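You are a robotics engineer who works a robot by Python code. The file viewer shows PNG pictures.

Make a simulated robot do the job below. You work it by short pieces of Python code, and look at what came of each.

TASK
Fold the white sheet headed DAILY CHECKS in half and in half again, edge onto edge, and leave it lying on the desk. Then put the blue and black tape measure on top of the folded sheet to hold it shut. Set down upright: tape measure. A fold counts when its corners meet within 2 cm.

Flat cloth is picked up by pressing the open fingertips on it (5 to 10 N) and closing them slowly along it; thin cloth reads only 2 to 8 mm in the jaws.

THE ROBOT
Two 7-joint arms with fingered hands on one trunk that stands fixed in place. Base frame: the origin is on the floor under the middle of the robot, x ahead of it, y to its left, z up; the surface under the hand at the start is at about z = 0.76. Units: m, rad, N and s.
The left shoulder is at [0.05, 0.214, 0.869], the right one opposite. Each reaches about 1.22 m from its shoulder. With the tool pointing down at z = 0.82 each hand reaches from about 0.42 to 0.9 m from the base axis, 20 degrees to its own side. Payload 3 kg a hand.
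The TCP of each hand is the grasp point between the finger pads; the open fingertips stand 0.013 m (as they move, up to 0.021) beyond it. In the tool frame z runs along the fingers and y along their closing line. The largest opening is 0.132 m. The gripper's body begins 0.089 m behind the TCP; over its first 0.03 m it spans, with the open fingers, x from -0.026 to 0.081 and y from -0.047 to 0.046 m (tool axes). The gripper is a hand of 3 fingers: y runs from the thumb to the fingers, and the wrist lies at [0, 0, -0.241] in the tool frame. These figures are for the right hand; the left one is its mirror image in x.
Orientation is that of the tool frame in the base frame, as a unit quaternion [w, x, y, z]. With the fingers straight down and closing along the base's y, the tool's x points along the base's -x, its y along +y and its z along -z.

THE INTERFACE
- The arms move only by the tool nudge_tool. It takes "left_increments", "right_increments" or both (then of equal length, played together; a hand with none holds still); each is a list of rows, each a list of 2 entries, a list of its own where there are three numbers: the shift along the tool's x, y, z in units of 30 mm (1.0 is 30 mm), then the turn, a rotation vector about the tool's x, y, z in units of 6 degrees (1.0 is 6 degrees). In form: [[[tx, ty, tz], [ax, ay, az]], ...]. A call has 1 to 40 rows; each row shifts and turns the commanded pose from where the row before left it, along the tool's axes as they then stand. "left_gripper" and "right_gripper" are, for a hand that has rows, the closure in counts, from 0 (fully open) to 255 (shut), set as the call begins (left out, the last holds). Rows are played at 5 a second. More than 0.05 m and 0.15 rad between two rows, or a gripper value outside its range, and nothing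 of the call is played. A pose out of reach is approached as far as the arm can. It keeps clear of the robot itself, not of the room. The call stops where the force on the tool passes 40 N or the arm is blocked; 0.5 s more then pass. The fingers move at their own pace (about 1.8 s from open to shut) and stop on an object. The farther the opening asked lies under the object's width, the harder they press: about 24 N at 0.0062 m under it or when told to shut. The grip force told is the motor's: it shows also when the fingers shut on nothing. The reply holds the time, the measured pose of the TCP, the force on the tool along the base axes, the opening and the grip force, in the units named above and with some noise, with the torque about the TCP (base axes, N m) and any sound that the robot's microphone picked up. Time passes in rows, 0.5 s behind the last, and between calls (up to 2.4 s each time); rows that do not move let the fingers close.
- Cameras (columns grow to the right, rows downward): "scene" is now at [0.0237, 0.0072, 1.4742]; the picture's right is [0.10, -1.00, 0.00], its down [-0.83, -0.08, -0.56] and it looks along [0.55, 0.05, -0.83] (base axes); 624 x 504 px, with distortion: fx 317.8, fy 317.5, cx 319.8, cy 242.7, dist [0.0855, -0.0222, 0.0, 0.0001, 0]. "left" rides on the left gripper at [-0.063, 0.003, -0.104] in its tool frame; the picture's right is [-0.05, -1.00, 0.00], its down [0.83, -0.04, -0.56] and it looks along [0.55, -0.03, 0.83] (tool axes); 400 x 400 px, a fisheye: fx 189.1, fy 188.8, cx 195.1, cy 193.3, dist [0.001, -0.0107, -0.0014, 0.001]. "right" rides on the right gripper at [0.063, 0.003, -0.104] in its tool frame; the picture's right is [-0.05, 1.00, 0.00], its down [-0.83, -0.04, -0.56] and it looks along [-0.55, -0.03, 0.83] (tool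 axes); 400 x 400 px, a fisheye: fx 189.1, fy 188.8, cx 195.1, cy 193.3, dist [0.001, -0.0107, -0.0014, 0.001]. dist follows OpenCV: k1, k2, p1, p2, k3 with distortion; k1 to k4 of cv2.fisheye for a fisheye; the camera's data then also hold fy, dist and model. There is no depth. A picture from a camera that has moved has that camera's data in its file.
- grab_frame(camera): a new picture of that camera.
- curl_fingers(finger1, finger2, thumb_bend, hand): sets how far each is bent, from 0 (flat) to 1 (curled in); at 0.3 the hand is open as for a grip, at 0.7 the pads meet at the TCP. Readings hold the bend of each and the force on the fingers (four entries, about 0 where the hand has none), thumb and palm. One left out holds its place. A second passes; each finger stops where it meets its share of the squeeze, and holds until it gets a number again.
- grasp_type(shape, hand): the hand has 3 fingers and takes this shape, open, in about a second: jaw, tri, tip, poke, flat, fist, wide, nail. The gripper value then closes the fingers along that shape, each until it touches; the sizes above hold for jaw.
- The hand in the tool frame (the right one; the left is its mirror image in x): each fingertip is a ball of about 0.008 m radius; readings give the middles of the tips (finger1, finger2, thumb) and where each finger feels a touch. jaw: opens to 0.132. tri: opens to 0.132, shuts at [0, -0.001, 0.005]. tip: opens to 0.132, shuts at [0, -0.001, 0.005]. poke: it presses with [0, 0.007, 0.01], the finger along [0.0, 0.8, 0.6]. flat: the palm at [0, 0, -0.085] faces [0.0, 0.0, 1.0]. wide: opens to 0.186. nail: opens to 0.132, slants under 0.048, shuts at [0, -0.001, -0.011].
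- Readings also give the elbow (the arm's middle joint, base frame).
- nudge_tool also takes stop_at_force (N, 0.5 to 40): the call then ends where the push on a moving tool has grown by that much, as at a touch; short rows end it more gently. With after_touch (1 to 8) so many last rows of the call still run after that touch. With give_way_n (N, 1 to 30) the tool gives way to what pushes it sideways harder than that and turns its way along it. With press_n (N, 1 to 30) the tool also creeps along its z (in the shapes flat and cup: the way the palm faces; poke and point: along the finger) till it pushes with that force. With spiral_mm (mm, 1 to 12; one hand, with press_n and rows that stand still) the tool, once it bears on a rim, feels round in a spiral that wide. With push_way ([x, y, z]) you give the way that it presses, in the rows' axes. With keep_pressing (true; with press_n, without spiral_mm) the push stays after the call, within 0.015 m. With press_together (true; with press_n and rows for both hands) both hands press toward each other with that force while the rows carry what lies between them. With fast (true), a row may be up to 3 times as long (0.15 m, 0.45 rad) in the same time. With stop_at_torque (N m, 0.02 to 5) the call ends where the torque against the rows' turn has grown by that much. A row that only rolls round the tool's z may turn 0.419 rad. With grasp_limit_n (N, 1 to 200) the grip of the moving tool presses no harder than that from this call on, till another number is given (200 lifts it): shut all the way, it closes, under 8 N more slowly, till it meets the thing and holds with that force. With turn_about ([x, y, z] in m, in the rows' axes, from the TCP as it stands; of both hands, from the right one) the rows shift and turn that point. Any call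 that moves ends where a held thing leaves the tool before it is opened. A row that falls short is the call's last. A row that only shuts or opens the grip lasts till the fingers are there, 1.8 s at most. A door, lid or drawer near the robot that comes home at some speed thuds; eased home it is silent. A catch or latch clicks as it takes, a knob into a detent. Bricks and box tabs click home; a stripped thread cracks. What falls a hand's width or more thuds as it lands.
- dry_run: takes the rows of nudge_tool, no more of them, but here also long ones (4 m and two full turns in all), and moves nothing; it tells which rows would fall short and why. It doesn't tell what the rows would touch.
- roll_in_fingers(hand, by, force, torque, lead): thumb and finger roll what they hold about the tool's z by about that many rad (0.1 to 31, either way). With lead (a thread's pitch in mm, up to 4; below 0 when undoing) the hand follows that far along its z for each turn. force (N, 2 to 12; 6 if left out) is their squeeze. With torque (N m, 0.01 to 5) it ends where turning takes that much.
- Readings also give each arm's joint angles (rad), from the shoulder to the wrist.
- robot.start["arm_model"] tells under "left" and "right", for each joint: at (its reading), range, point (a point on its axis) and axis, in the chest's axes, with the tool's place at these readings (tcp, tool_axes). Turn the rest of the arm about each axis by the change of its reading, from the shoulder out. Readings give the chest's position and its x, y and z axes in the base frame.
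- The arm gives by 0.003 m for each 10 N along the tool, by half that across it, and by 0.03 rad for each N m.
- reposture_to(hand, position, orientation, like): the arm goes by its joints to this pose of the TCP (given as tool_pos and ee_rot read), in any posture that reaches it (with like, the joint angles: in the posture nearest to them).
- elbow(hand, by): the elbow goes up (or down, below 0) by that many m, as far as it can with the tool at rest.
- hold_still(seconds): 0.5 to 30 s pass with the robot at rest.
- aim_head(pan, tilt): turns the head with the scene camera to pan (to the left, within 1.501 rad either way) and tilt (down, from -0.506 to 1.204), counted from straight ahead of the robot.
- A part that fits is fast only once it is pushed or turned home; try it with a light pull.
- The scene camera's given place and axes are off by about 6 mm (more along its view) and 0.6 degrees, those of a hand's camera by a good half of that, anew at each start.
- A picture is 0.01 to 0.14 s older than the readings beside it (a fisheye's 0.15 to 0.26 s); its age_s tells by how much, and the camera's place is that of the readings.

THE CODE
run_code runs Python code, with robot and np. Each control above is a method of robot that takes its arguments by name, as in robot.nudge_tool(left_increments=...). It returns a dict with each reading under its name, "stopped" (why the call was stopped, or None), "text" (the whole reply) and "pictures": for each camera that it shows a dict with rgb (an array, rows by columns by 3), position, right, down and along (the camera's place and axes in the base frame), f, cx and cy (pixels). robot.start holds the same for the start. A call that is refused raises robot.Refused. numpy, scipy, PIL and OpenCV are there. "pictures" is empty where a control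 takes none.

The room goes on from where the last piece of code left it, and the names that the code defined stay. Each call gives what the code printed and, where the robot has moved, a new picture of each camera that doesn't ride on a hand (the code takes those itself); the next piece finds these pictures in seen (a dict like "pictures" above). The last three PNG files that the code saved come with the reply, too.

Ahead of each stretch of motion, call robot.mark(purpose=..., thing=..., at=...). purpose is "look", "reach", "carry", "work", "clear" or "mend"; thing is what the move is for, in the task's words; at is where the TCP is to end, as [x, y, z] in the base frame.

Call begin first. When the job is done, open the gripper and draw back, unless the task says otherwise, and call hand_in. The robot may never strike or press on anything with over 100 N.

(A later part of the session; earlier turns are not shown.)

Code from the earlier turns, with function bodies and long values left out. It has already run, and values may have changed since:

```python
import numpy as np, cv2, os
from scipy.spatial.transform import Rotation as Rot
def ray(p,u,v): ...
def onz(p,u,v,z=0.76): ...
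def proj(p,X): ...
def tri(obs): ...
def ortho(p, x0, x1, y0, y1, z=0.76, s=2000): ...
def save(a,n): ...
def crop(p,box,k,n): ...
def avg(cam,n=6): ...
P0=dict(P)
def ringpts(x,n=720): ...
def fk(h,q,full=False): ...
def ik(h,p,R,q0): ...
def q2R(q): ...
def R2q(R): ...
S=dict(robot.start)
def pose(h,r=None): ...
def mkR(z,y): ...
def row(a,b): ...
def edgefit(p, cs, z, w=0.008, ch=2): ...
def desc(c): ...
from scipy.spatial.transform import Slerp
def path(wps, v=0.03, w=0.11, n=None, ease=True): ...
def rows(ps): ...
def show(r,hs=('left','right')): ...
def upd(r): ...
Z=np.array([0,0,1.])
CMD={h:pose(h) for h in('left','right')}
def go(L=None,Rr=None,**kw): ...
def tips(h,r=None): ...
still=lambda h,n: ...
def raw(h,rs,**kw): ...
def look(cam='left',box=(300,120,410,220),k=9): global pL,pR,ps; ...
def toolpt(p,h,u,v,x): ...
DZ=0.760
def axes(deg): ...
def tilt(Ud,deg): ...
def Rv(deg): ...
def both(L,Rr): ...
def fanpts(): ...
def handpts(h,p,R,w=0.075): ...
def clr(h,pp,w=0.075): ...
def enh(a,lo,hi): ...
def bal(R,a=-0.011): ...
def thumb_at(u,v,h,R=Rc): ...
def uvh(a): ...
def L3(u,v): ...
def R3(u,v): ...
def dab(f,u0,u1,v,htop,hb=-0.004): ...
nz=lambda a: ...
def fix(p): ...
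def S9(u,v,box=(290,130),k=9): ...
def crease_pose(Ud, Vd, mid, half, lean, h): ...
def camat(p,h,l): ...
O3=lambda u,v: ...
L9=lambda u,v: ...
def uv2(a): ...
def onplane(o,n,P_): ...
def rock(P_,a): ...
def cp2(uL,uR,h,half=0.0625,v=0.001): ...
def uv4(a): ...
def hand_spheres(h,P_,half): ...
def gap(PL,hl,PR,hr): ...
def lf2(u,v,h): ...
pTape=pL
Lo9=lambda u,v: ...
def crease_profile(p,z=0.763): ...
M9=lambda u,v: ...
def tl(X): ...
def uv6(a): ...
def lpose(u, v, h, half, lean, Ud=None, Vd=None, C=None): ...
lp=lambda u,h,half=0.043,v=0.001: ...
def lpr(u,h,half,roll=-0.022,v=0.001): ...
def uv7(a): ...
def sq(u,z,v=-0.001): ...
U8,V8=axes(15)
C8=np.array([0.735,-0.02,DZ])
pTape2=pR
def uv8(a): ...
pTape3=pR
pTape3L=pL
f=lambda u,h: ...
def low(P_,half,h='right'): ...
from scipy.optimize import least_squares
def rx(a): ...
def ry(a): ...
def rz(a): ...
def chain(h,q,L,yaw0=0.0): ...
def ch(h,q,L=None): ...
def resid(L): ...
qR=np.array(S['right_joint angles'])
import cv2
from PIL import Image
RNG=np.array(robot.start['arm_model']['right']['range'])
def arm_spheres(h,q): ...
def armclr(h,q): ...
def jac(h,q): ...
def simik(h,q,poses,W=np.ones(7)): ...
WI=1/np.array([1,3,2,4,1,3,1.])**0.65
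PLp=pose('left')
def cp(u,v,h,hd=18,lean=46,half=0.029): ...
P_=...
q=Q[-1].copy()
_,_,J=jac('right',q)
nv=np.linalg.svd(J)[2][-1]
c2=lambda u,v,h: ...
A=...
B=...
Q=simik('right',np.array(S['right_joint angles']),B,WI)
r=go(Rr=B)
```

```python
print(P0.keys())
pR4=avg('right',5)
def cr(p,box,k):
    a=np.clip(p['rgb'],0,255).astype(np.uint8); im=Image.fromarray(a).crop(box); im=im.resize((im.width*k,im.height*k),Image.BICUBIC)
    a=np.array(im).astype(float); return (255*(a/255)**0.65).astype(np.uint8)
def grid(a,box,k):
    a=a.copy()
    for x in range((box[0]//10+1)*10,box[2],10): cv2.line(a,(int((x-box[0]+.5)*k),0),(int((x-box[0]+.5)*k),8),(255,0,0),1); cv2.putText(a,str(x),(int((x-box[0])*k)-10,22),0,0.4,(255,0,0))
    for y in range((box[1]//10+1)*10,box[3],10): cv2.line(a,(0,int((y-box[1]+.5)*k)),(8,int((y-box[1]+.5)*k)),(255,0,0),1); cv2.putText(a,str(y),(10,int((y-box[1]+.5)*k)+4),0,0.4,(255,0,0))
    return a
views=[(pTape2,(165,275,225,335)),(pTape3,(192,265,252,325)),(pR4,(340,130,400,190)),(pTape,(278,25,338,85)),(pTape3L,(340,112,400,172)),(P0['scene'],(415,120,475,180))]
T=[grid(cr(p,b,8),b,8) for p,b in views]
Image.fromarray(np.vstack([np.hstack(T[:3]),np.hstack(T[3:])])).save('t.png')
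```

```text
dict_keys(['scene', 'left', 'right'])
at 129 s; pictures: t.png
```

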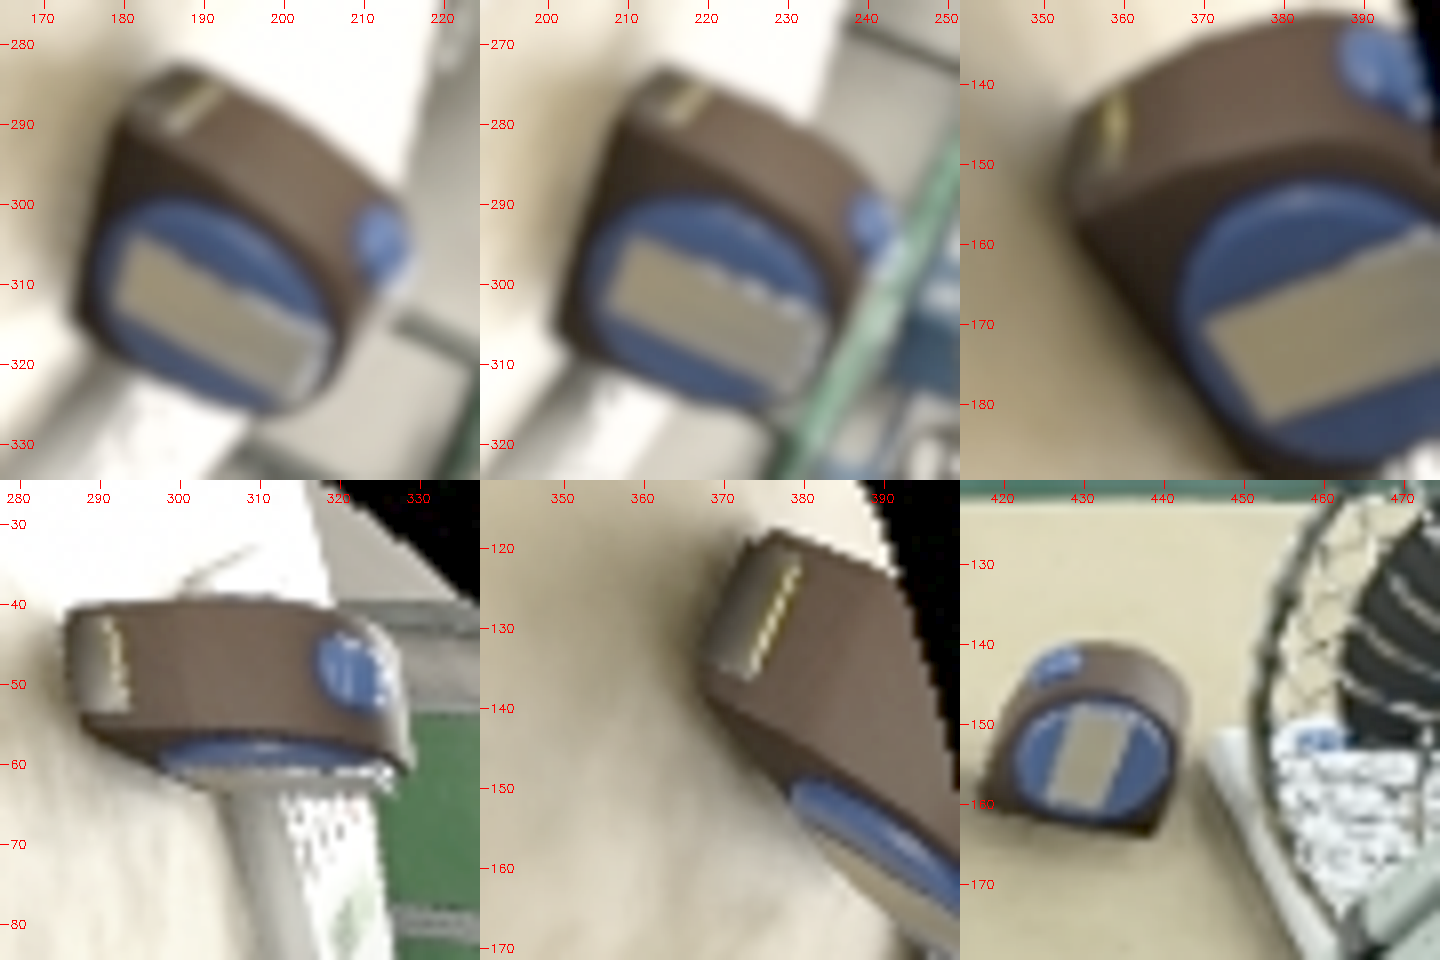

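```python
VW=[v[0] for v in views]; VW[5]=fix(VW[5])
def o(i,x,y):
    b=views[i][1]; return (VW[i],b[0]+(x-480*(i%3))/8-.5,b[1]+(y-480*(i//3))/8-.5)
F={'near-left bottom':[o(0,108,135),o(1,592,135),o(2,1068,222),o(3,80,728),o(4,705,705),o(5,978,812)],
 'near-right bottom':[o(0,70,318),o(1,552,335),o(5,1152,838)],
 'clip bl':[o(0,135,232),o(1,628,232),o(2,1203,320),o(5,1047,800)],
 'clip br':[o(0,110,300),o(1,605,300),o(2,1270,422),o(5,1100,808)],
 'clip tl':[o(0,335,335),o(1,828,322),o(5,1082,703)],
 'clip tr':[o(0,298,405),o(1,793,402),o(5,1135,712)],
 'button':[o(0,380,243),o(1,873,228),o(2,1385,62),o(3,350,670),o(5,1056,665)],
 'hook near':[o(0,175,128),o(1,672,122),o(2,1112,165),o(3,122,705),o(4,750,675)],
 'hook far':[o(0,218,85),o(1,705,85),o(2,1115,95),o(3,108,618),o(4,797,560)]}
TP={}
for k,v in F.items():
    X,res=tri(v); TP[k]=X; print(k,np.round(X,4),res)
for i,x,y in((0,180,62),(1,665,64),(3,65,610),(4,742,545)): print('far-left bottom',np.round(onz(*o(i,x,y),DZ),4))
for nm in('near-left bottom','near-right bottom'): print(nm,[np.round(onz(*ob,DZ),3).tolist() for ob in F[nm]])
```

```text
near-left bottom [ 0.8496 -0.2189  0.7616] [0.0057 0.0062 0.0048 0.0044 0.0016 0.0052]
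near-right bottom [ 0.8332 -0.279   0.7655] [0.002  0.0013 0.0032]
clip bl [ 0.8394 -0.2369  0.7771] [0.0027 0.003  0.0029 0.0028]
clip br [ 0.8332 -0.2563  0.7779] [0.0039 0.0027 0.0025 0.0042]
clip tl [ 0.8397 -0.2373  0.8231] [0.0011 0.002  0.0031]
clip tr [ 0.8316 -0.2559  0.824 ] [0.0025 0.0028 0.0052]
button [ 0.8639 -0.2308  0.8205] [0.0036 0.0019 0.0031 0.0034 0.0036]
hook near [ 0.857  -0.219   0.7717] [0.0034 0.0015 0.004  0.003  0.0011]
hook far [ 0.8766 -0.2247  0.7701] [0.0029 0.0016 0.003  0.0022 0.0008]
far-left bottom [ 0.8752 -0.2268  0.76  ]
far-left bottom [ 0.8783 -0.2272  0.76  ]
far-left bottom [ 0.879  -0.2207  0.76  ]
far-left bottom [ 0.8758 -0.2215  0.76  ]
near-left bottom [[0.849, -0.228, 0.76], [0.844, -0.221, 0.76], [0.858, -0.222, 0.76], [0.852, -0.214, 0.76], [0.85, -0.223, 0.76], [0.854, -0.215, 0.76]]
near-right bottom [[0.837, -0.289, 0.76], [0.844, -0.297, 0.76], [0.844, -0.282, 0.76]]
at 129 s; pictures: none, as the robot has not moved
```

```python
TC=np.array([0.855,-0.256,DZ]); UT,VT=axes(-15)
def gpose(beta,alpha=0,yaw=0,sg=1,h=0.04,C=TC,hd=-15):
    Ut,Vt=axes(hd+yaw); b=np.radians(beta); z=-Z*np.cos(b)-Vt*np.sin(b); R=mkR(z,Ut*sg)
    R=Rot.from_rotvec(np.cross(z,Ut)*np.radians(alpha)).as_matrix()@R
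    return (C+Z*h,R)
def best(h,P_,q0,n=9):
    res=[]
    for j3 in np.linspace(-0.6,0.6,n):
        def f(x):
            q=np.r_[x[:2],j3,x[2:]]; p,R,*_=ch(h,q); return np.r_[(p-P_[0])*3,Rot.from_matrix(R@P_[1].T).as_rotvec()]
        lo=np.delete(RNG[:,0],2);hi=np.delete(RNG[:,1],2); bs=None
        for j7 in(-2,0,2):
            x0=np.clip(np.delete(q0,2),lo+1e-3,hi-1e-3); x0[-1]=j7
            s=least_squares(f,x0,bounds=(lo,hi),max_nfev=40)
            if bs is None or s.cost<bs.cost: bs=s
            if s.cost<1e-7: break
        if bs.cost<1e-6:
            q=np.r_[bs.x[:2],j3,bs.x[2:]]; res.append((armclr(h,q)[0],np.round(q,2).tolist()))
    return sorted(res,reverse=True)
import time; t0=time.time()
for h in('right','left'):
    for beta in(0,20,35,50):
        for al in(0,15):
            rs=best(h,gpose(beta,al),np.array([0,0.4,0,0.15,0,0.4,0]),7)
            print(h,beta,al,[(c,q[2]) for c,q in rs], rs[0][1] if rs else None)
print(time.time()-t0)
```

```text
right 0 0 [(-0.036, 0.0)] [0.05, 0.52, 0.0, -0.07, -0.0, 0.62, 0.21]
right 0 15 [(-0.004, 0.0), (-0.005, 0.2), (-0.007, 0.4), (-0.011, -0.2), (-0.034, -0.4)] [0.03, 0.38, 0.0, 0.19, -0.07, 0.33, 0.27]
right 20 0 [] None
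right 20 15 [(0.062, 0.4), (0.053, 0.2), (0.046, 0.0), (0.029, -0.2), (-0.021, -0.4)] [-0.71, 0.53, 0.4, -0.05, -0.36, 0.51, 0.1]
right 35 0 [] None
right 35 15 [(0.085, 0.2), (0.068, 0.0), (0.043, -0.2)] [-0.5, 0.51, 0.2, 0.02, -0.68, 0.5, 0.31]
right 50 0 [] None
right 50 15 [] None
left 0 0 [] None
left 0 15 [] None
left 20 0 [] None
left 20 15 [] None
left 35 0 [] None
left 35 15 [] None
left 50 0 [] None
left 50 15 [] None
13.841060638427734
at 129 s; pictures: none, as the robot has not moved
```

```python
qL=np.array(S['left_joint angles']); qR=np.array(S['right_joint angles'])
def armgap(qL,qR):
    a,ra=arm_spheres('left',qL); b,rb=arm_spheres('right',qR); return round(float((np.linalg.norm(a[:,None]-b[None],axis=2)-ra[:,None]-rb[None]).min()),3)
def sol3(P_,j3,q0=np.array([-0.4,0.48,0.2,0.05,-0.4,0.5,0.2]),h='right'):
    def f(x):
        q=np.r_[x[:2],j3,x[2:]]; p,R,*_=ch(h,q); return np.r_[(p-P_[0])*3,Rot.from_matrix(R@P_[1].T).as_rotvec()]
    s=least_squares(f,np.delete(q0,2),bounds=(np.delete(RNG[:,0],2),np.delete(RNG[:,1],2)),max_nfev=60)
    return np.r_[s.x[:2],j3,s.x[2:]],s.cost<1e-6
for beta in(15,20,25,30):
    for al,yaw in((6,0),(9,0),(12,0),(15,0),(6,8),(9,8),(12,8)):
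        out=[]
        for j3 in(0,0.2,0.4):
            q,ok=sol3(gpose(beta,al,yaw,h=0.042),j3)
            out.append((armclr('right',q)[0],armgap(qL,q),round(q[1],2),round(q[3],2),round(q[5],2)) if ok else None)
        print(beta,al,yaw,[tuple(float(x) for x in o_) if o_ else None for o_ in out])
```

```text
15 6 0 [(0.006, 0.031, 0.48, 0.01, 0.54), None, None]
15 9 0 [(0.02, 0.031, 0.45, 0.07, 0.48), (0.028, 0.018, 0.47, 0.03, 0.5), None]
15 12 0 [(0.03, 0.03, 0.42, 0.12, 0.43), (0.037, 0.02, 0.44, 0.08, 0.45), None]
15 15 0 [(0.036, 0.029, 0.4, 0.15, 0.39), (0.042, 0.022, 0.41, 0.13, 0.4), (0.046, 0.004, 0.48, 0.01, 0.47)]
15 6 8 [(0.015, 0.036, 0.45, 0.06, 0.5), (0.022, 0.023, 0.48, 0.01, 0.52), None]
15 9 8 [(0.024, 0.037, 0.43, 0.11, 0.44), (0.032, 0.027, 0.44, 0.07, 0.46), None]
15 12 8 [(0.03, 0.038, 0.41, 0.15, 0.4), (0.037, 0.03, 0.42, 0.12, 0.41), (0.04, 0.012, 0.49, -0.01, 0.48)]
20 6 0 [(0.011, 0.004, 0.51, -0.03, 0.58), None, None]
20 9 0 [(0.026, 0.004, 0.47, 0.05, 0.51), (0.038, -0.011, 0.5, -0.01, 0.54), None]
20 12 0 [(0.037, 0.004, 0.44, 0.1, 0.46), (0.047, -0.007, 0.46, 0.06, 0.47), None]
20 15 0 [(0.047, 0.004, 0.42, 0.14, 0.42), (0.053, -0.004, 0.43, 0.11, 0.42), (0.062, -0.022, 0.53, -0.05, 0.52)]
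20 6 8 [(0.024, 0.009, 0.46, 0.05, 0.51), (0.034, -0.005, 0.5, -0.02, 0.54), None]
20 9 8 [(0.034, 0.011, 0.44, 0.1, 0.46), (0.043, -0.0, 0.46, 0.06, 0.47), None]
20 12 8 [(0.043, 0.013, 0.42, 0.14, 0.41), (0.049, 0.005, 0.43, 0.11, 0.42), (0.056, -0.014, 0.52, -0.04, 0.51)]
25 6 0 [None, None, None]
25 9 0 [(0.033, -0.023, 0.49, 0.02, 0.54), None, None]
25 12 0 [(0.044, -0.022, 0.46, 0.07, 0.49), (0.057, -0.035, 0.48, 0.02, 0.5), None]
25 15 0 [(0.053, -0.021, 0.43, 0.12, 0.44), (0.063, -0.03, 0.45, 0.08, 0.45), None]
25 6 8 [(0.033, -0.017, 0.48, 0.03, 0.53), (0.046, -0.034, 0.53, -0.06, 0.57), None]
25 9 8 [(0.043, -0.015, 0.45, 0.09, 0.47), (0.055, -0.027, 0.47, 0.04, 0.49), None]
25 12 8 [(0.051, -0.011, 0.43, 0.13, 0.43), (0.06, -0.021, 0.44, 0.09, 0.43), None]
30 6 0 [None, None, None]
30 9 0 [(0.042, -0.048, 0.52, -0.03, 0.58), None, None]
30 12 0 [(0.052, -0.048, 0.48, 0.05, 0.52), (0.068, -0.059, 0.52, -0.02, 0.54), None]
30 15 0 [(0.06, -0.045, 0.45, 0.1, 0.47), (0.073, -0.054, 0.47, 0.05, 0.47), None]
30 6 8 [(0.043, -0.043, 0.5, 0.01, 0.55), None, None]
30 9 8 [(0.053, -0.04, 0.46, 0.07, 0.49), (0.067, -0.053, 0.49, 0.02, 0.51), None]
30 12 8 [(0.06, -0.035, 0.44, 0.12, 0.45), (0.071, -0.044, 0.46, 0.08, 0.45), None]
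at 129 s; pictures: none, as the robot has not moved
```

```python
CMD['left']=pose('left'); p0,R0=CMD['left']
Lp=path([CMD['left'],(p0+Z*0.02,R0),(p0+Z*0.05+V8*0.008,R0)],n=5)
robot.mark(purpose='clear',thing='white sheet DAILY CHECKS',at=[float(x) for x in Lp[-1][0]])
r=go(L=Lp); show(r); CMD['left']=pose('left')
look('left right')
```

```text
t 130.1 stopped None
left p [0.7803, -0.023, 0.8232] z [ 0.047  0.026 -0.999] y [-0.082  0.996  0.022] F [-0.3, 0.2, 0.7] T [0.0, 0.01, 0.02] w 0.0485 g 0.0 
   ff [0.1, 0.0, 0.0, 0.0, 0.1, 0.1] tips [[-0.0125, 0.0327, 0.0061], [0.0121, 0.0328, 0.0052], [0.0, -0.0342, 0.0036]] bend [0.55, 0.55, 0.55] 
   q [-0.012, 0.414, -0.216, 0.087, 0.093, 0.497, 2.073] elbow [0.5427, 0.0661, 1.1734]
right p [0.7343, -0.0591, 0.7782] z [ 0.682  0.2   -0.703] y [ 0.419 -0.895  0.153] F [-0.3, 1.5, 10.2] T [0.28, 0.06, -0.01] w 0.0404 g 0.0 
   ff [0.0, 0.0, 0.0, 0.1, 7.2, 0.0] tips [[0.0124, 0.0274, 0.0046], [-0.012, 0.0295, 0.005], [0.0, -0.0293, 0.0038]] bend [0.58, 0.57, 0.58] 
   q [-0.442, 0.23, 0.522, 0.503, 0.288, -0.168, 0.159] elbow [0.4433, -0.2525, 1.1665]
at 130 s; pictures: scene, l.png, r.png, s.png
```

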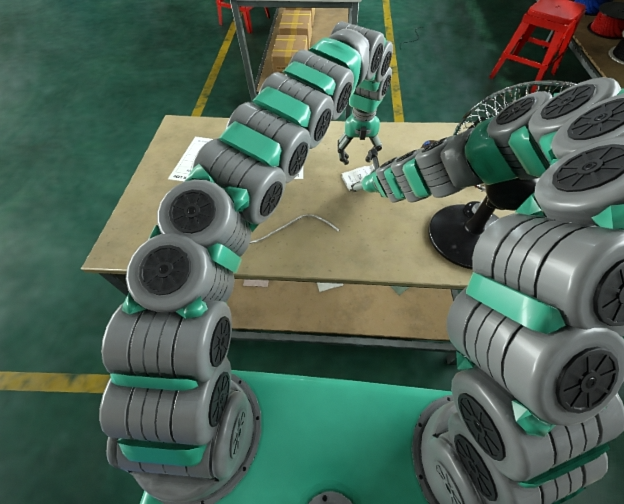

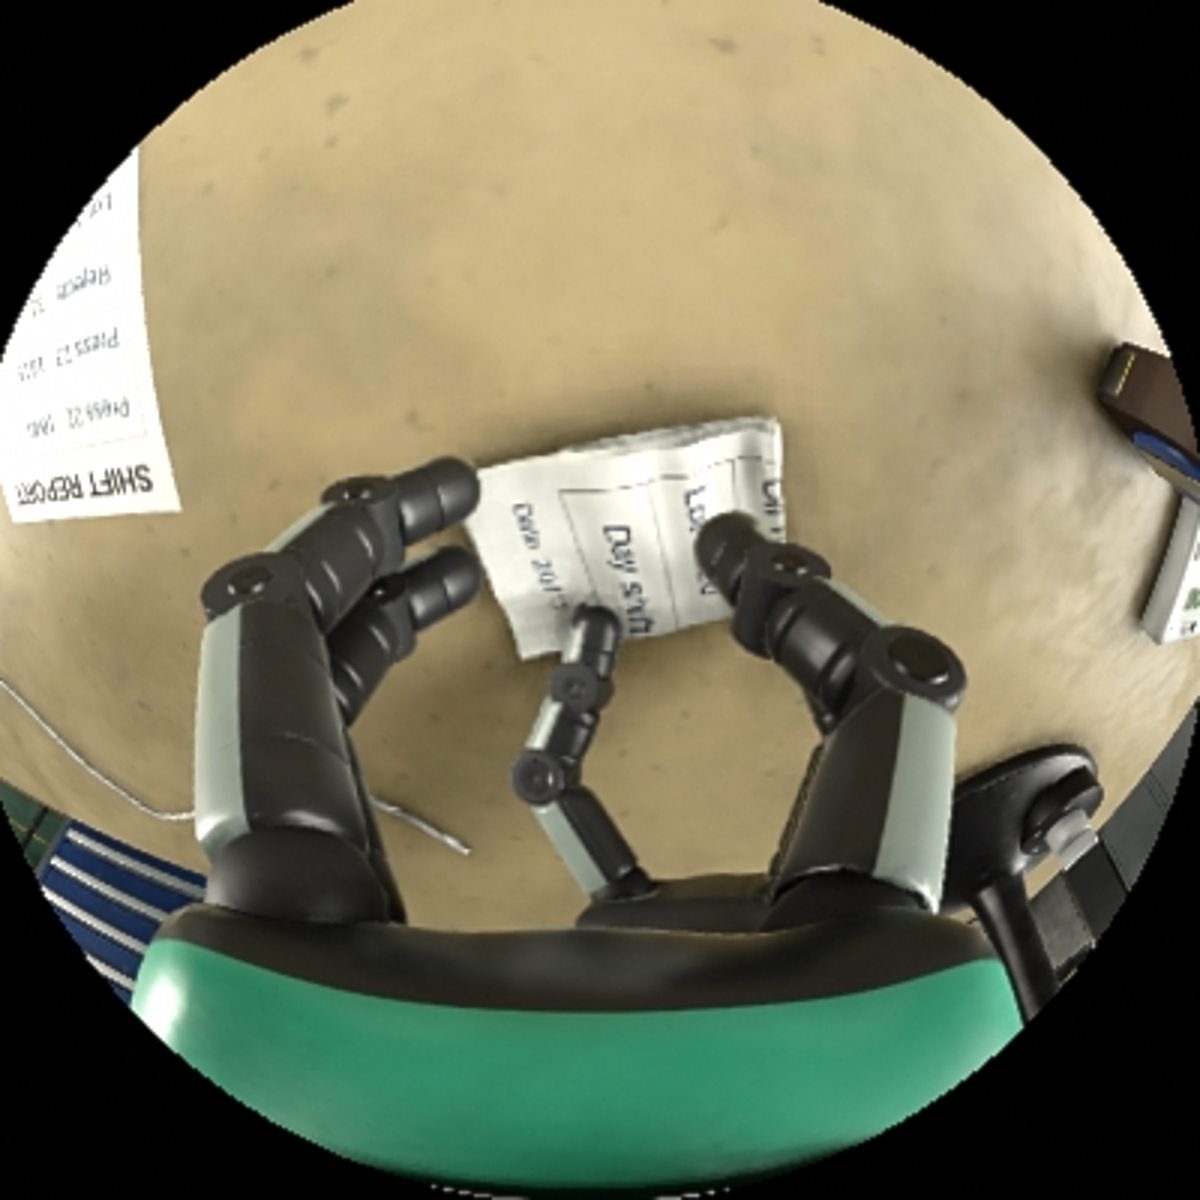

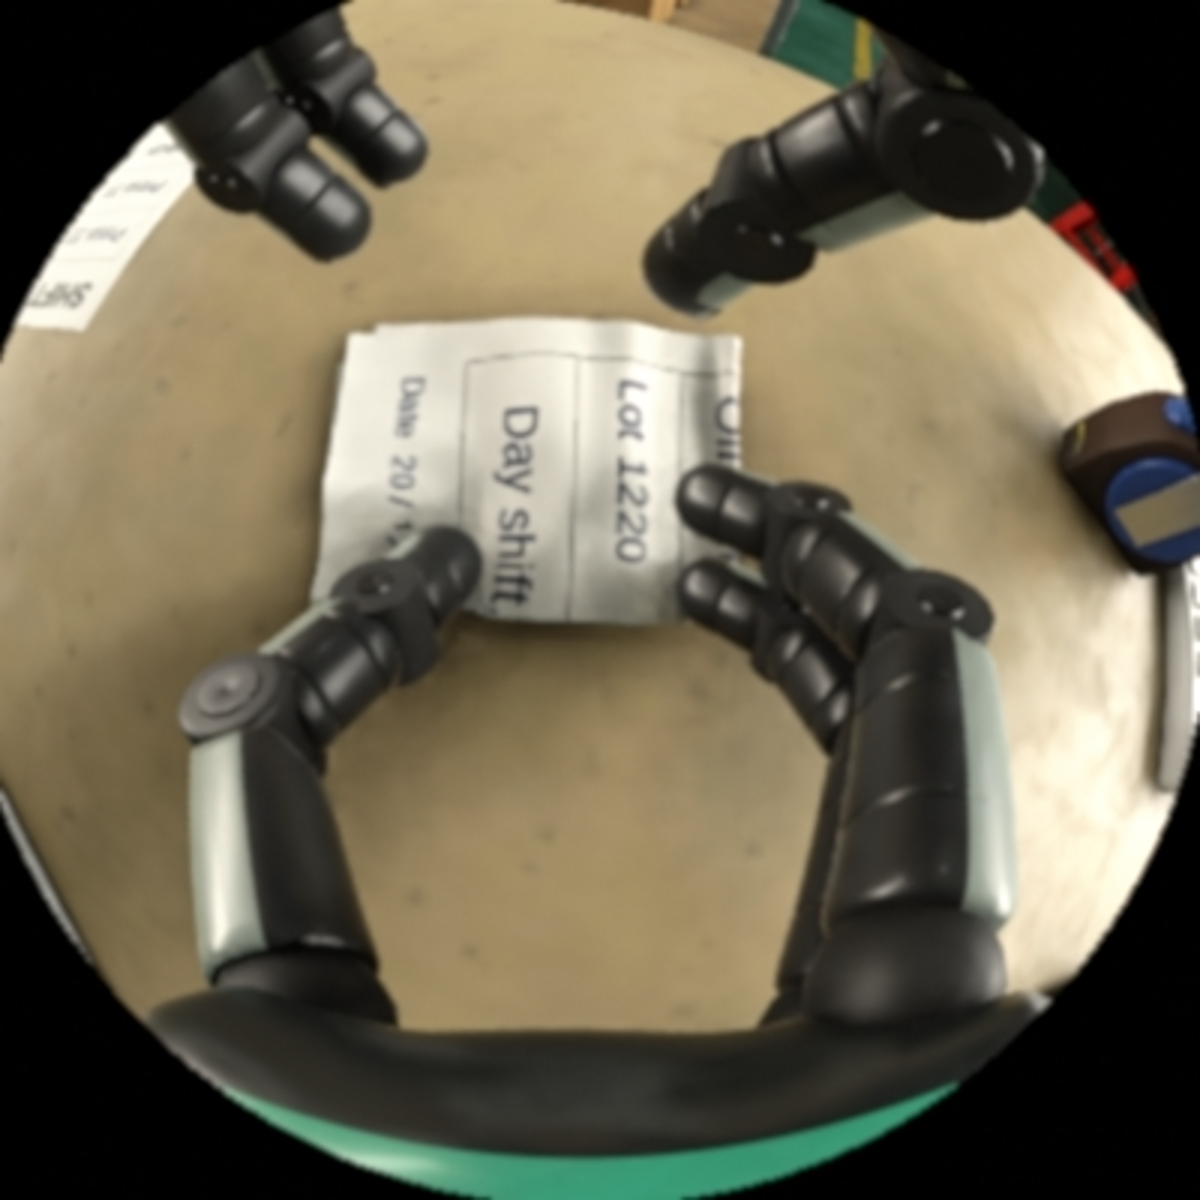

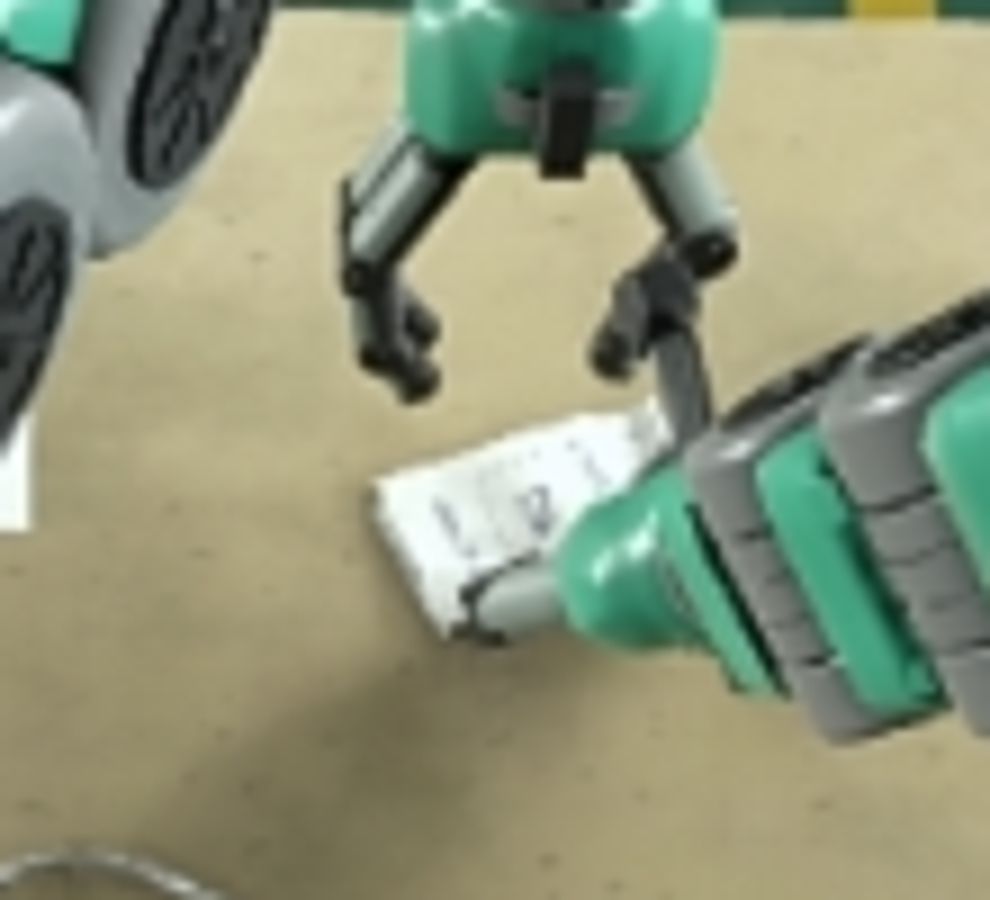

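```python
pL=avg('left',5); pR=avg('right',5); pL9,pR9=pL,pR
crop(pL,(145,130,275,230),9,'l.png'); crop(pR,(95,95,260,215),7,'r.png')
for nm,a,b in(('top right',(776,421),(738,336)),('box corner',(560,490),(468,362)),('box2',(648,478),(578,355)),('box3',(733,458),(680,372))):
    X,res=tri([L3(*a),R3(*b)]); print(nm,uv8(X),res)
X,res=tri([R3(348,334),S9(372,483)]); print(uv8(X),res)
for h in(0.005,0.015): print('top left',uv8(onz(*R3(348,334),DZ+h)),'2nd',uv8(onz(*R3(376,323),DZ+h)))
print('fold left',uv8(onz(*L3(523,659),DZ+0.004)))
```

```text
top right [ 0.0577 -0.0706  0.0179] [0.0002 0.0002]
box corner [ 0.0392 -0.0037  0.0087] [0.002 0.002]
box2 [ 0.0425 -0.0311  0.0148] [0.0014 0.0014]
box3 [ 0.0455 -0.0577  0.012 ] [0.0009 0.0009]
[ 0.0786  0.0618 -0.0553] [0.0077 0.0077]
top left [0.0469 0.0362 0.005 ] 2nd [0.0515 0.0289 0.005 ]
top left [0.0402 0.0312 0.015 ] 2nd [0.0444 0.0245 0.015 ]
fold left [-0.0279  0.0191  0.004 ]
at 130 s; pictures: l.png, r.png
```

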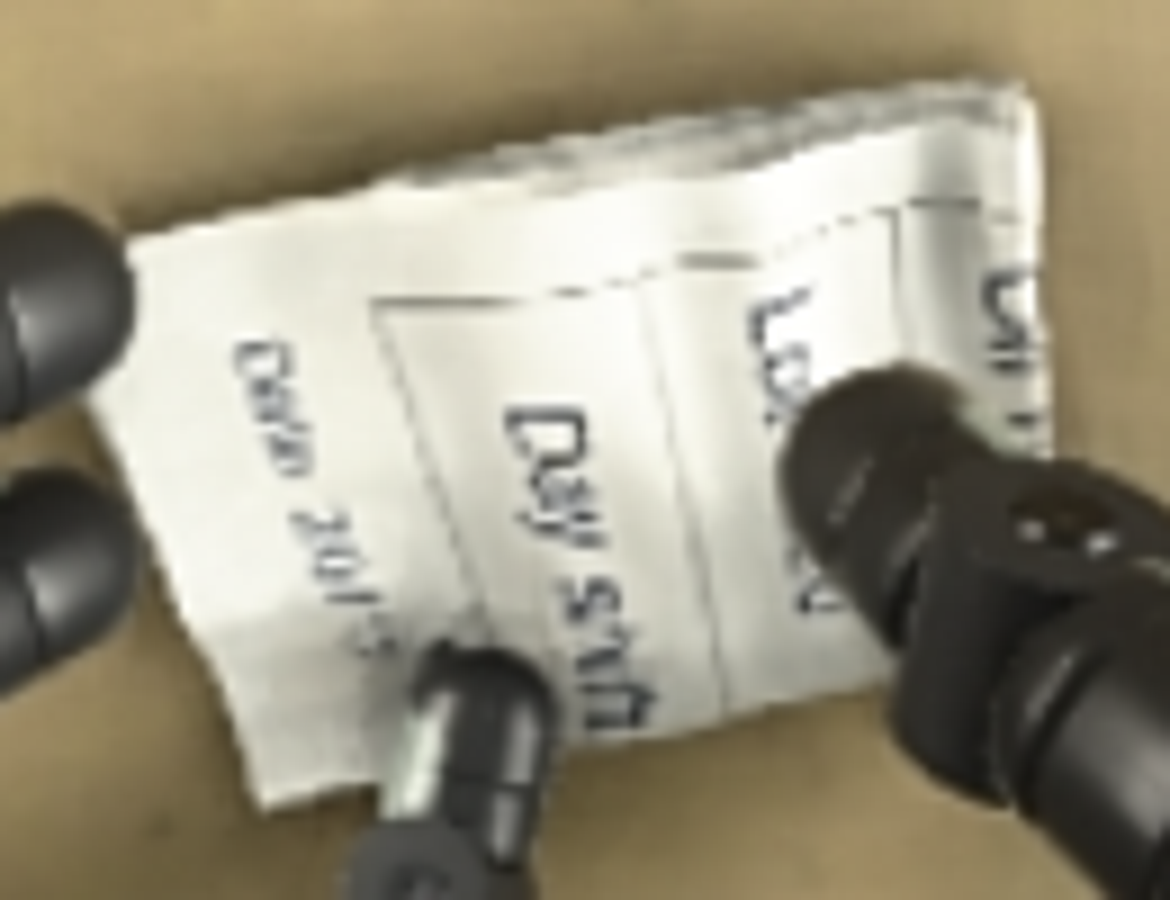

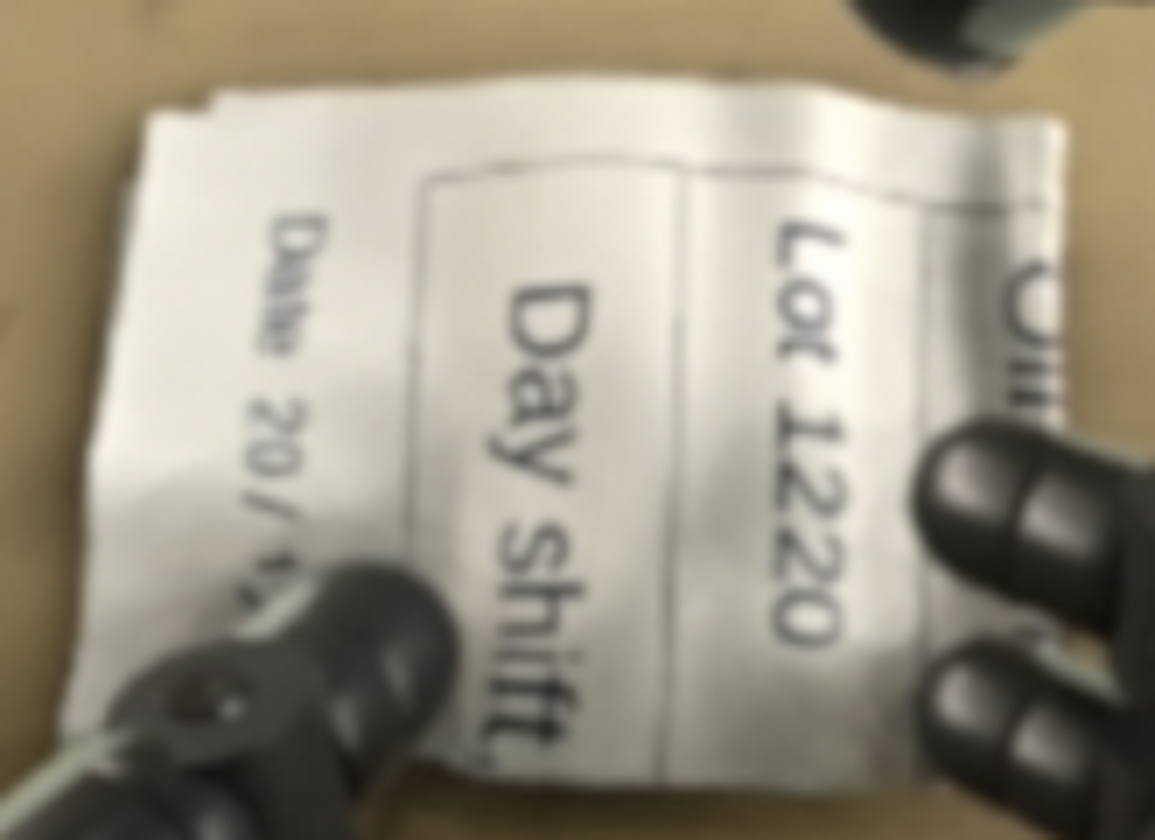

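```python
qL=np.array(S['left_joint angles']); qR=np.array(S['right_joint angles'])
G=gpose(25,10,6,h=0.041); PG=(G[0]-G[1][:,2]*0.075,G[1]); print(np.round(G[0],3),np.round(G[1],3),np.round(PG[0],3))
def sl(Ra,Rb,t): return Slerp([0,1],Rot.from_matrix([Ra,Rb]))(t).as_matrix()
pr,Rr0=pose('right')
print(Rot.from_matrix(Rr0.T@G[1]).magnitude())
Rw=[(pr,Rr0),(pr+Z*0.03-U8*0.003,sl(Rr0,G[1],0.03)),(np.array([0.775,-0.085,0.865]),sl(Rr0,G[1],0.45)),(np.array([0.83,-0.17,0.89]),sl(Rr0,G[1],0.9)),PG]
Rp=path(Rw,v=0.028,w=0.11)
Rrest=mkR(nz(np.array([0.35,-0.35,-1])),axes(45)[0])
Lw=[CMD['left'],(np.array([0.77,0.06,0.86]),sl(CMD['left'][1],Rrest,0.3)),(np.array([0.73,0.20,0.87]),Rrest)]
Lp=path(Lw,v=0.035,w=0.11)
Rp=[Rp[0]]*4+Rp; Lp=Lp+[Lp[-1]]*(len(Rp)-len(Lp)); print(len(Rp))
QL=simik('left',qL,Lp,WI)
for W in(WI,np.ones(7),1/np.array([1,3,2,4,1,3,1.])):
    Q=simik('right',qR,Rp+[G],W); print([armclr('right',q)[0] for q in Q[4:]],np.round(Q[-1],2),np.round(ch('right',Q[-1])[0]-G[0],4))
Q=simik('right',qR,Rp,WI)
print([armgap(a,b) for a,b in zip(QL,Q)]); print([gap(a,0.033,b,0.04) for a,b in zip(Lp,Rp)])
print(robot.dry_run(**both(Lp,Rp+[G]))['text'])
```

```text
[ 0.855 -0.256  0.801] [[ 0.142  0.984  0.106]
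 [ 0.895 -0.082 -0.438]
 [-0.423  0.157 -0.893]] [ 0.847 -0.223  0.868]
1.4345316371709151
22
[0.036, 0.041, 0.057, 0.075, 0.076, 0.071, 0.071, 0.081, 0.097, 0.114, 0.131, 0.13, 0.118, 0.099, 0.084, 0.067, 0.055, 0.051, 0.007] [ 0.25  0.48 -0.26  0.03 -0.4   0.53  0.39] [-0. -0. -0.]
[0.036, 0.042, 0.059, 0.074, 0.073, 0.07, 0.071, 0.081, 0.097, 0.115, 0.131, 0.118, 0.094, 0.074, 0.061, 0.051, 0.043, 0.04, 0.0] [ 0.28  0.49 -0.29  0.01 -0.41  0.54  0.39] [-0. -0. -0.]
[0.036, 0.041, 0.056, 0.076, 0.079, 0.072, 0.071, 0.081, 0.097, 0.114, 0.13, 0.137, 0.132, 0.116, 0.101, 0.083, 0.071, 0.067, 0.022] [ 0.14  0.46 -0.19  0.06 -0.4   0.5   0.38] [-0. -0. -0.]
[0.05, 0.053, 0.066, 0.09, 0.112, 0.129, 0.144, 0.16, 0.178, 0.198, 0.202, 0.215, 0.222, 0.228, 0.232, 0.237, 0.243, 0.248, 0.253, 0.264, 0.268, 0.27]
[0.025, 0.03, 0.042, 0.048, 0.062, 0.083, 0.108, 0.127, 0.148, 0.173, 0.188, 0.19, 0.189, 0.191, 0.197, 0.207, 0.218, 0.225, 0.23, 0.24, 0.247, 0.25]
every row is in reach
left fingertips at the last pose, as now bent (base frame): [[0.764, 0.212, 0.871], [0.749, 0.229, 0.861], [0.709, 0.174, 0.867]]
right fingertips at the last pose, as now bent (base frame): [[0.886, -0.25, 0.793], [0.883, -0.272, 0.804], [0.828, -0.256, 0.791]]
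at 130 s; pictures: scene
```

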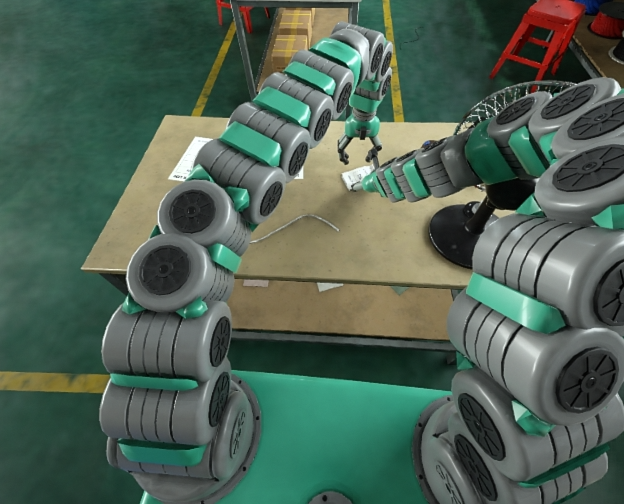

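```python
lift=path([(pr,Rr0),(pr+Z*0.025-U8*0.002,Rr0),(pr+Z*0.06-U8*0.002,Rr0)],n=5)
q1=simik('right',qR,lift,WI)[-1]
for beta,al,yaw in((25,10,6),(25,12,5),(28,11,6)):
  G=gpose(beta,al,yaw,h=0.041); PG=(G[0]-G[1][:,2]*0.075,G[1])
  for j3 in(0.1,0.2,0.3):
    q2,ok=sol3(PG,j3)
    if not ok: print(beta,al,j3,'no'); continue
    QQ=[q1+(q2-q1)*t for t in np.linspace(0,1,9)]
    QG=simik('right',q2,path([PG,G],n=4),WI)
    print(beta,al,yaw,j3,np.round(q2,2),'way',min(armclr('right',q)[0] for q in QQ),'grasp',armclr('right',QG[-1]),np.round(QG[-1],2),np.round(np.linalg.norm(ch('right',QG[-1])[0]-G[0]),4))
print(np.round([ch('right',q)[0] for q in QQ],3))
```

```text
25 10 6 0.1 [-0.33  0.43  0.1   0.06 -0.52  0.52  0.25] way -0.002 grasp (0.051, 9, [0.59, -0.24, 1.08]) [-0.31  0.46  0.12  0.07 -0.52  0.47  0.26] 0.0001
25 10 6 0.2 [-0.48  0.45  0.2   0.02 -0.55  0.53  0.17] way 0.002 grasp (0.057, 9, [0.59, -0.24, 1.07]) [-0.47  0.48  0.22  0.03 -0.52  0.49  0.17] 0.0001
25 10 0.3 no
25 12 5 0.1 [-0.33  0.41  0.1   0.09 -0.54  0.49  0.31] way -0.001 grasp (0.055, 9, [0.59, -0.24, 1.08]) [-0.31  0.44  0.12  0.1  -0.54  0.45  0.31] 0.0001
25 12 5 0.2 [-0.48  0.43  0.2   0.06 -0.58  0.5   0.24] way 0.005 grasp (0.06, 9, [0.59, -0.24, 1.07]) [-0.46  0.46  0.22  0.07 -0.55  0.46  0.23] 0.0001
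25 12 5 0.3 [-0.64  0.47  0.3  -0.01 -0.56  0.53  0.11] way 0.007 grasp (0.065, 9, [0.59, -0.23, 1.06]) [-0.6   0.5   0.31 -0.   -0.5   0.49  0.11] 0.0001
28 11 6 0.1 [-0.36  0.43  0.1   0.07 -0.58  0.51  0.28] way 0.001 grasp (0.06, 9, [0.59, -0.24, 1.07]) [-0.33  0.46  0.12  0.08 -0.57  0.47  0.29] 0.0001
28 11 6 0.2 [-0.51  0.45  0.2   0.03 -0.6   0.52  0.2 ] way 0.007 grasp (0.066, 9, [0.59, -0.23, 1.06]) [-0.48  0.48  0.22  0.04 -0.57  0.48  0.2 ] 0.0001
28 11 0.3 no
[[ 0.732 -0.06   0.838]
 [ 0.781 -0.055  0.84 ]
 [ 0.814 -0.055  0.834]
 [ 0.834 -0.065  0.822]
 [ 0.846 -0.086  0.808]
 [ 0.853 -0.119  0.802]
 [ 0.857 -0.157  0.809]
 [ 0.856 -0.193  0.831]
 [ 0.846 -0.22   0.866]]
at 130 s; pictures: none, as the robot has not moved
```

```python
def swingtwist(R0,R1):
    # R1 = swing @ R0 @ rz(twist)
    a=np.cross(R0[:,2],R1[:,2]); ang=np.arctan2(np.linalg.norm(a),R0[:,2]@R1[:,2]); sw=nz(a)*ang
    tw=Rot.from_matrix((Rot.from_rotvec(sw).as_matrix()@R0).T@R1).as_rotvec()[2]; return sw,tw
def st(R0,R1,s,t):
    sw,tw=swingtwist(R0,R1); return Rot.from_rotvec(sw*s).as_matrix()@R0@rz(tw*t)
for sg in(1,-1):
  G=gpose(26,11,5,sg=sg,h=0.041); PG=(G[0]-G[1][:,2]*0.075,G[1]); print('twist',swingtwist(Rr0,G[1])[1])
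  for nm,(s1,t1,s2,t2) in dict(even=(.45,.45,.9,.9),late=(.55,.05,.95,.4),early=(.3,.7,.8,1),vlate=(.6,0,1,0.1)).items():
    Rw=[(pr,Rr0),(pr+Z*0.03-U8*0.003,st(Rr0,G[1],0.03,0)),(np.array([0.775,-0.085,0.865]),st(Rr0,G[1],s1,t1)),(np.array([0.83,-0.17,0.89]),st(Rr0,G[1],s2,t2)),PG]
    Rp=path(Rw,v=0.028,w=0.13)
    o_=[]
    for W in(WI,1/np.array([1,3,2,4,1,3,1.])):
        Q=simik('right',qR,Rp+path([PG,G],n=3),W); c=[armclr('right',q)[0] for q in Q]; o_.append((min(c[3:len(Rp)]),c[-1],np.round(Q[-1],2).tolist()))
    print(sg,nm,len(Rp),o_)
```

```text
twist -1.1479408659477655
1 even 17 [(0.053, 0.008, [0.26, 0.48, -0.28, 0.03, -0.42, 0.53, 0.41]), (0.085, 0.055, [-0.32, 0.46, 0.12, 0.08, 2.6, -0.47, -2.85])]
1 late 18 [(0.092, 0.055, [-0.31, 0.45, 0.11, 0.08, 2.6, -0.47, -2.85]), (0.093, 0.053, [-0.26, 0.45, 0.08, 0.08, 2.61, -0.47, -2.83])]
1 early 18 [(0.055, 0.011, [0.24, 0.48, -0.27, 0.03, -0.42, 0.53, 0.41]), (0.071, 0.025, [0.14, 0.46, -0.2, 0.06, -0.42, 0.5, 0.41])]
1 vlate 20 [(0.094, 0.053, [-0.26, 0.45, 0.08, 0.09, 2.61, -0.47, -2.83]), (0.093, 0.051, [-0.23, 0.45, 0.06, 0.09, 2.62, -0.47, -2.82])]
twist 1.9936517876420274
-1 even 22 [(0.081, 0.063, [-0.54, 0.5, 0.27, 0.01, 2.62, -0.5, 0.15]), (0.079, 0.059, [-0.44, 0.47, 0.2, 0.05, 2.59, -0.48, 0.22])]
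-1 late 24 [(0.093, 0.065, [-0.61, 0.54, 0.31, -0.06, 2.7, -0.54, 0.06]), (0.094, 0.062, [-0.51, 0.48, 0.24, 0.03, 2.61, -0.49, 0.17])]
-1 early 23 [(0.072, 0.062, [-0.52, 0.49, 0.25, 0.02, 2.61, -0.49, 0.16]), (0.071, 0.059, [-0.43, 0.47, 0.19, 0.05, 2.59, -0.48, 0.23])]
-1 vlate 26 [(0.091, 0.061, [-0.61, 0.58, 0.32, -0.12, 2.77, -0.58, 0.01]), (0.095, 0.064, [-0.57, 0.51, 0.29, -0.01, 2.64, -0.51, 0.12])]
at 130 s; pictures: none, as the robot has not moved
```

```python
G=gpose(27,11,5,sg=1,h=0.041); PG=(G[0]-G[1][:,2]*0.075,G[1])
for mid,s2,t2 in(((0.80,-0.12,0.885),0.85,0.85),((0.785,-0.10,0.88),0.75,0.75),((0.81,-0.15,0.89),0.95,0.95)):
    PM=(np.array(mid),st(Rr0,G[1],s2,t2))
    Rp=path([(pr,Rr0),(pr+Z*0.03-U8*0.003,st(Rr0,G[1],0.03,0.03)),((pr+PM[0])/2+Z*0.02,st(Rr0,G[1],s2*.42,t2*.48)),PM],v=0.028,w=0.12)
    for W in(WI,np.ones(7),1/np.array([1,3,2,4,1,3,1.])):
        Q=simik('right',qR,Rp,W); q2,ok=sol3(PG,0.2); QQ=[Q[-1]+(q2-Q[-1])*t for t in np.linspace(0,1,7)]
        Qr=simik('right',Q[-1],path([PM,PG,G],n=8),W)
        print(mid,np.round(Q[-1],2),'rows',min(armclr('right',q)[0] for q in Q[2:]),'joint',[armclr('right',q)[0] for q in QQ],'z',np.round([ch('right',q)[0][2] for q in QQ],3),'| by rows',armclr('right',Qr[-1])[0],round(Qr[-1][2],2))
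print(np.round(simik('right',qR,Rp,WI),2))
```

```text
(0.8, -0.12, 0.885) [ 0.31  0.36 -0.42  0.1  -0.1   0.5   0.75] rows 0.058 joint [0.142, 0.14, 0.135, 0.127, 0.118, 0.109, 0.101] z [0.885 0.906 0.914 0.912 0.9   0.884 0.867] | by rows 0.011 -0.27
(0.8, -0.12, 0.885) [ 0.42  0.39 -0.49  0.05 -0.12  0.54  0.77] rows 0.06 joint [0.113, 0.113, 0.114, 0.113, 0.111, 0.106, 0.101] z [0.885 0.909 0.92  0.918 0.907 0.888 0.867] | by rows 0.005 -0.3
(0.8, -0.12, 0.885) [-0.56  0.34  0.18  0.18  2.49 -0.43 -2.46] rows 0.057 joint [0.154, 0.164, 0.151, 0.138, 0.126, 0.113, 0.101] z [0.885 1.022 1.142 1.136 1.011 0.882 0.867] | by rows 0.057 0.12
(0.785, -0.1, 0.88) [ 0.37  0.31 -0.49  0.15  0.09  0.43  0.87] rows 0.06 joint [0.15, 0.173, 0.163, 0.149, 0.132, 0.115, 0.101] z [0.88  0.915 0.931 0.93  0.914 0.89  0.867] | by rows 0.011 -0.27
(0.785, -0.1, 0.88) [ 0.5   0.32 -0.55  0.1   0.09  0.46  0.9 ] rows 0.062 joint [0.15, 0.156, 0.149, 0.138, 0.126, 0.112, 0.101] z [0.88  0.924 0.946 0.945 0.926 0.897 0.867] | by rows 0.004 -0.3
(0.785, -0.1, 0.88) [-0.6   0.3   0.21  0.24  2.41 -0.37 -2.24] rows 0.059 joint [0.15, 0.172, 0.157, 0.142, 0.128, 0.114, 0.101] z [0.88  1.008 1.113 1.101 0.985 0.873 0.867] | by rows 0.057 0.12
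(0.81, -0.15, 0.89) [ 0.24  0.4  -0.36  0.06 -0.25  0.56  0.59] rows 0.059 joint [0.113, 0.114, 0.113, 0.112, 0.109, 0.105, 0.101] z [0.89  0.9   0.903 0.9   0.892 0.88  0.867] | by rows 0.011 -0.27
(0.81, -0.15, 0.89) [ 0.34  0.43 -0.41  0.01 -0.28  0.6   0.59] rows 0.06 joint [0.083, 0.089, 0.096, 0.101, 0.103, 0.102, 0.101] z [0.89  0.901 0.906 0.904 0.896 0.883 0.867] | by rows 0.006 -0.29
(0.81, -0.15, 0.89) [-0.49  0.37  0.14  0.13  2.53 -0.48 -2.66] rows 0.058 joint [0.149, 0.15, 0.14, 0.13, 0.12, 0.111, 0.101] z [0.89  1.035 1.169 1.168 1.035 0.891 0.867] | by rows 0.057 0.12
[[-0.45  0.23  0.52  0.5   0.29 -0.17  0.16]
 [-0.44  0.23  0.51  0.5   0.32 -0.17  0.15]
 [-0.42  0.21  0.46  0.51  0.42 -0.16  0.13]
 [-0.39  0.21  0.34  0.5   0.62 -0.13  0.07]
 [-0.32  0.22  0.17  0.48  0.88 -0.08 -0.01]
 [-0.12  0.22 -0.14  0.46  1.19  0.02  0.02]
 [ 0.09  0.21 -0.39  0.41  1.07  0.11  0.36]
 [ 0.23  0.21 -0.48  0.36  0.88  0.16  0.56]
 [ 0.33  0.21 -0.52  0.31  0.69  0.22  0.69]
 [ 0.4   0.24 -0.52  0.25  0.5   0.28  0.77]
 [ 0.43  0.27 -0.51  0.2   0.32  0.34  0.8 ]
 [ 0.42  0.3  -0.48  0.16  0.16  0.4   0.79]
 [ 0.38  0.34 -0.44  0.12  0.    0.46  0.74]
 [ 0.31  0.38 -0.4   0.08 -0.14  0.52  0.66]
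 [ 0.26  0.4  -0.37  0.06 -0.22  0.55  0.61]
 [ 0.24  0.4  -0.36  0.06 -0.25  0.56  0.59]]
at 130 s; pictures: none, as the robot has not moved
```

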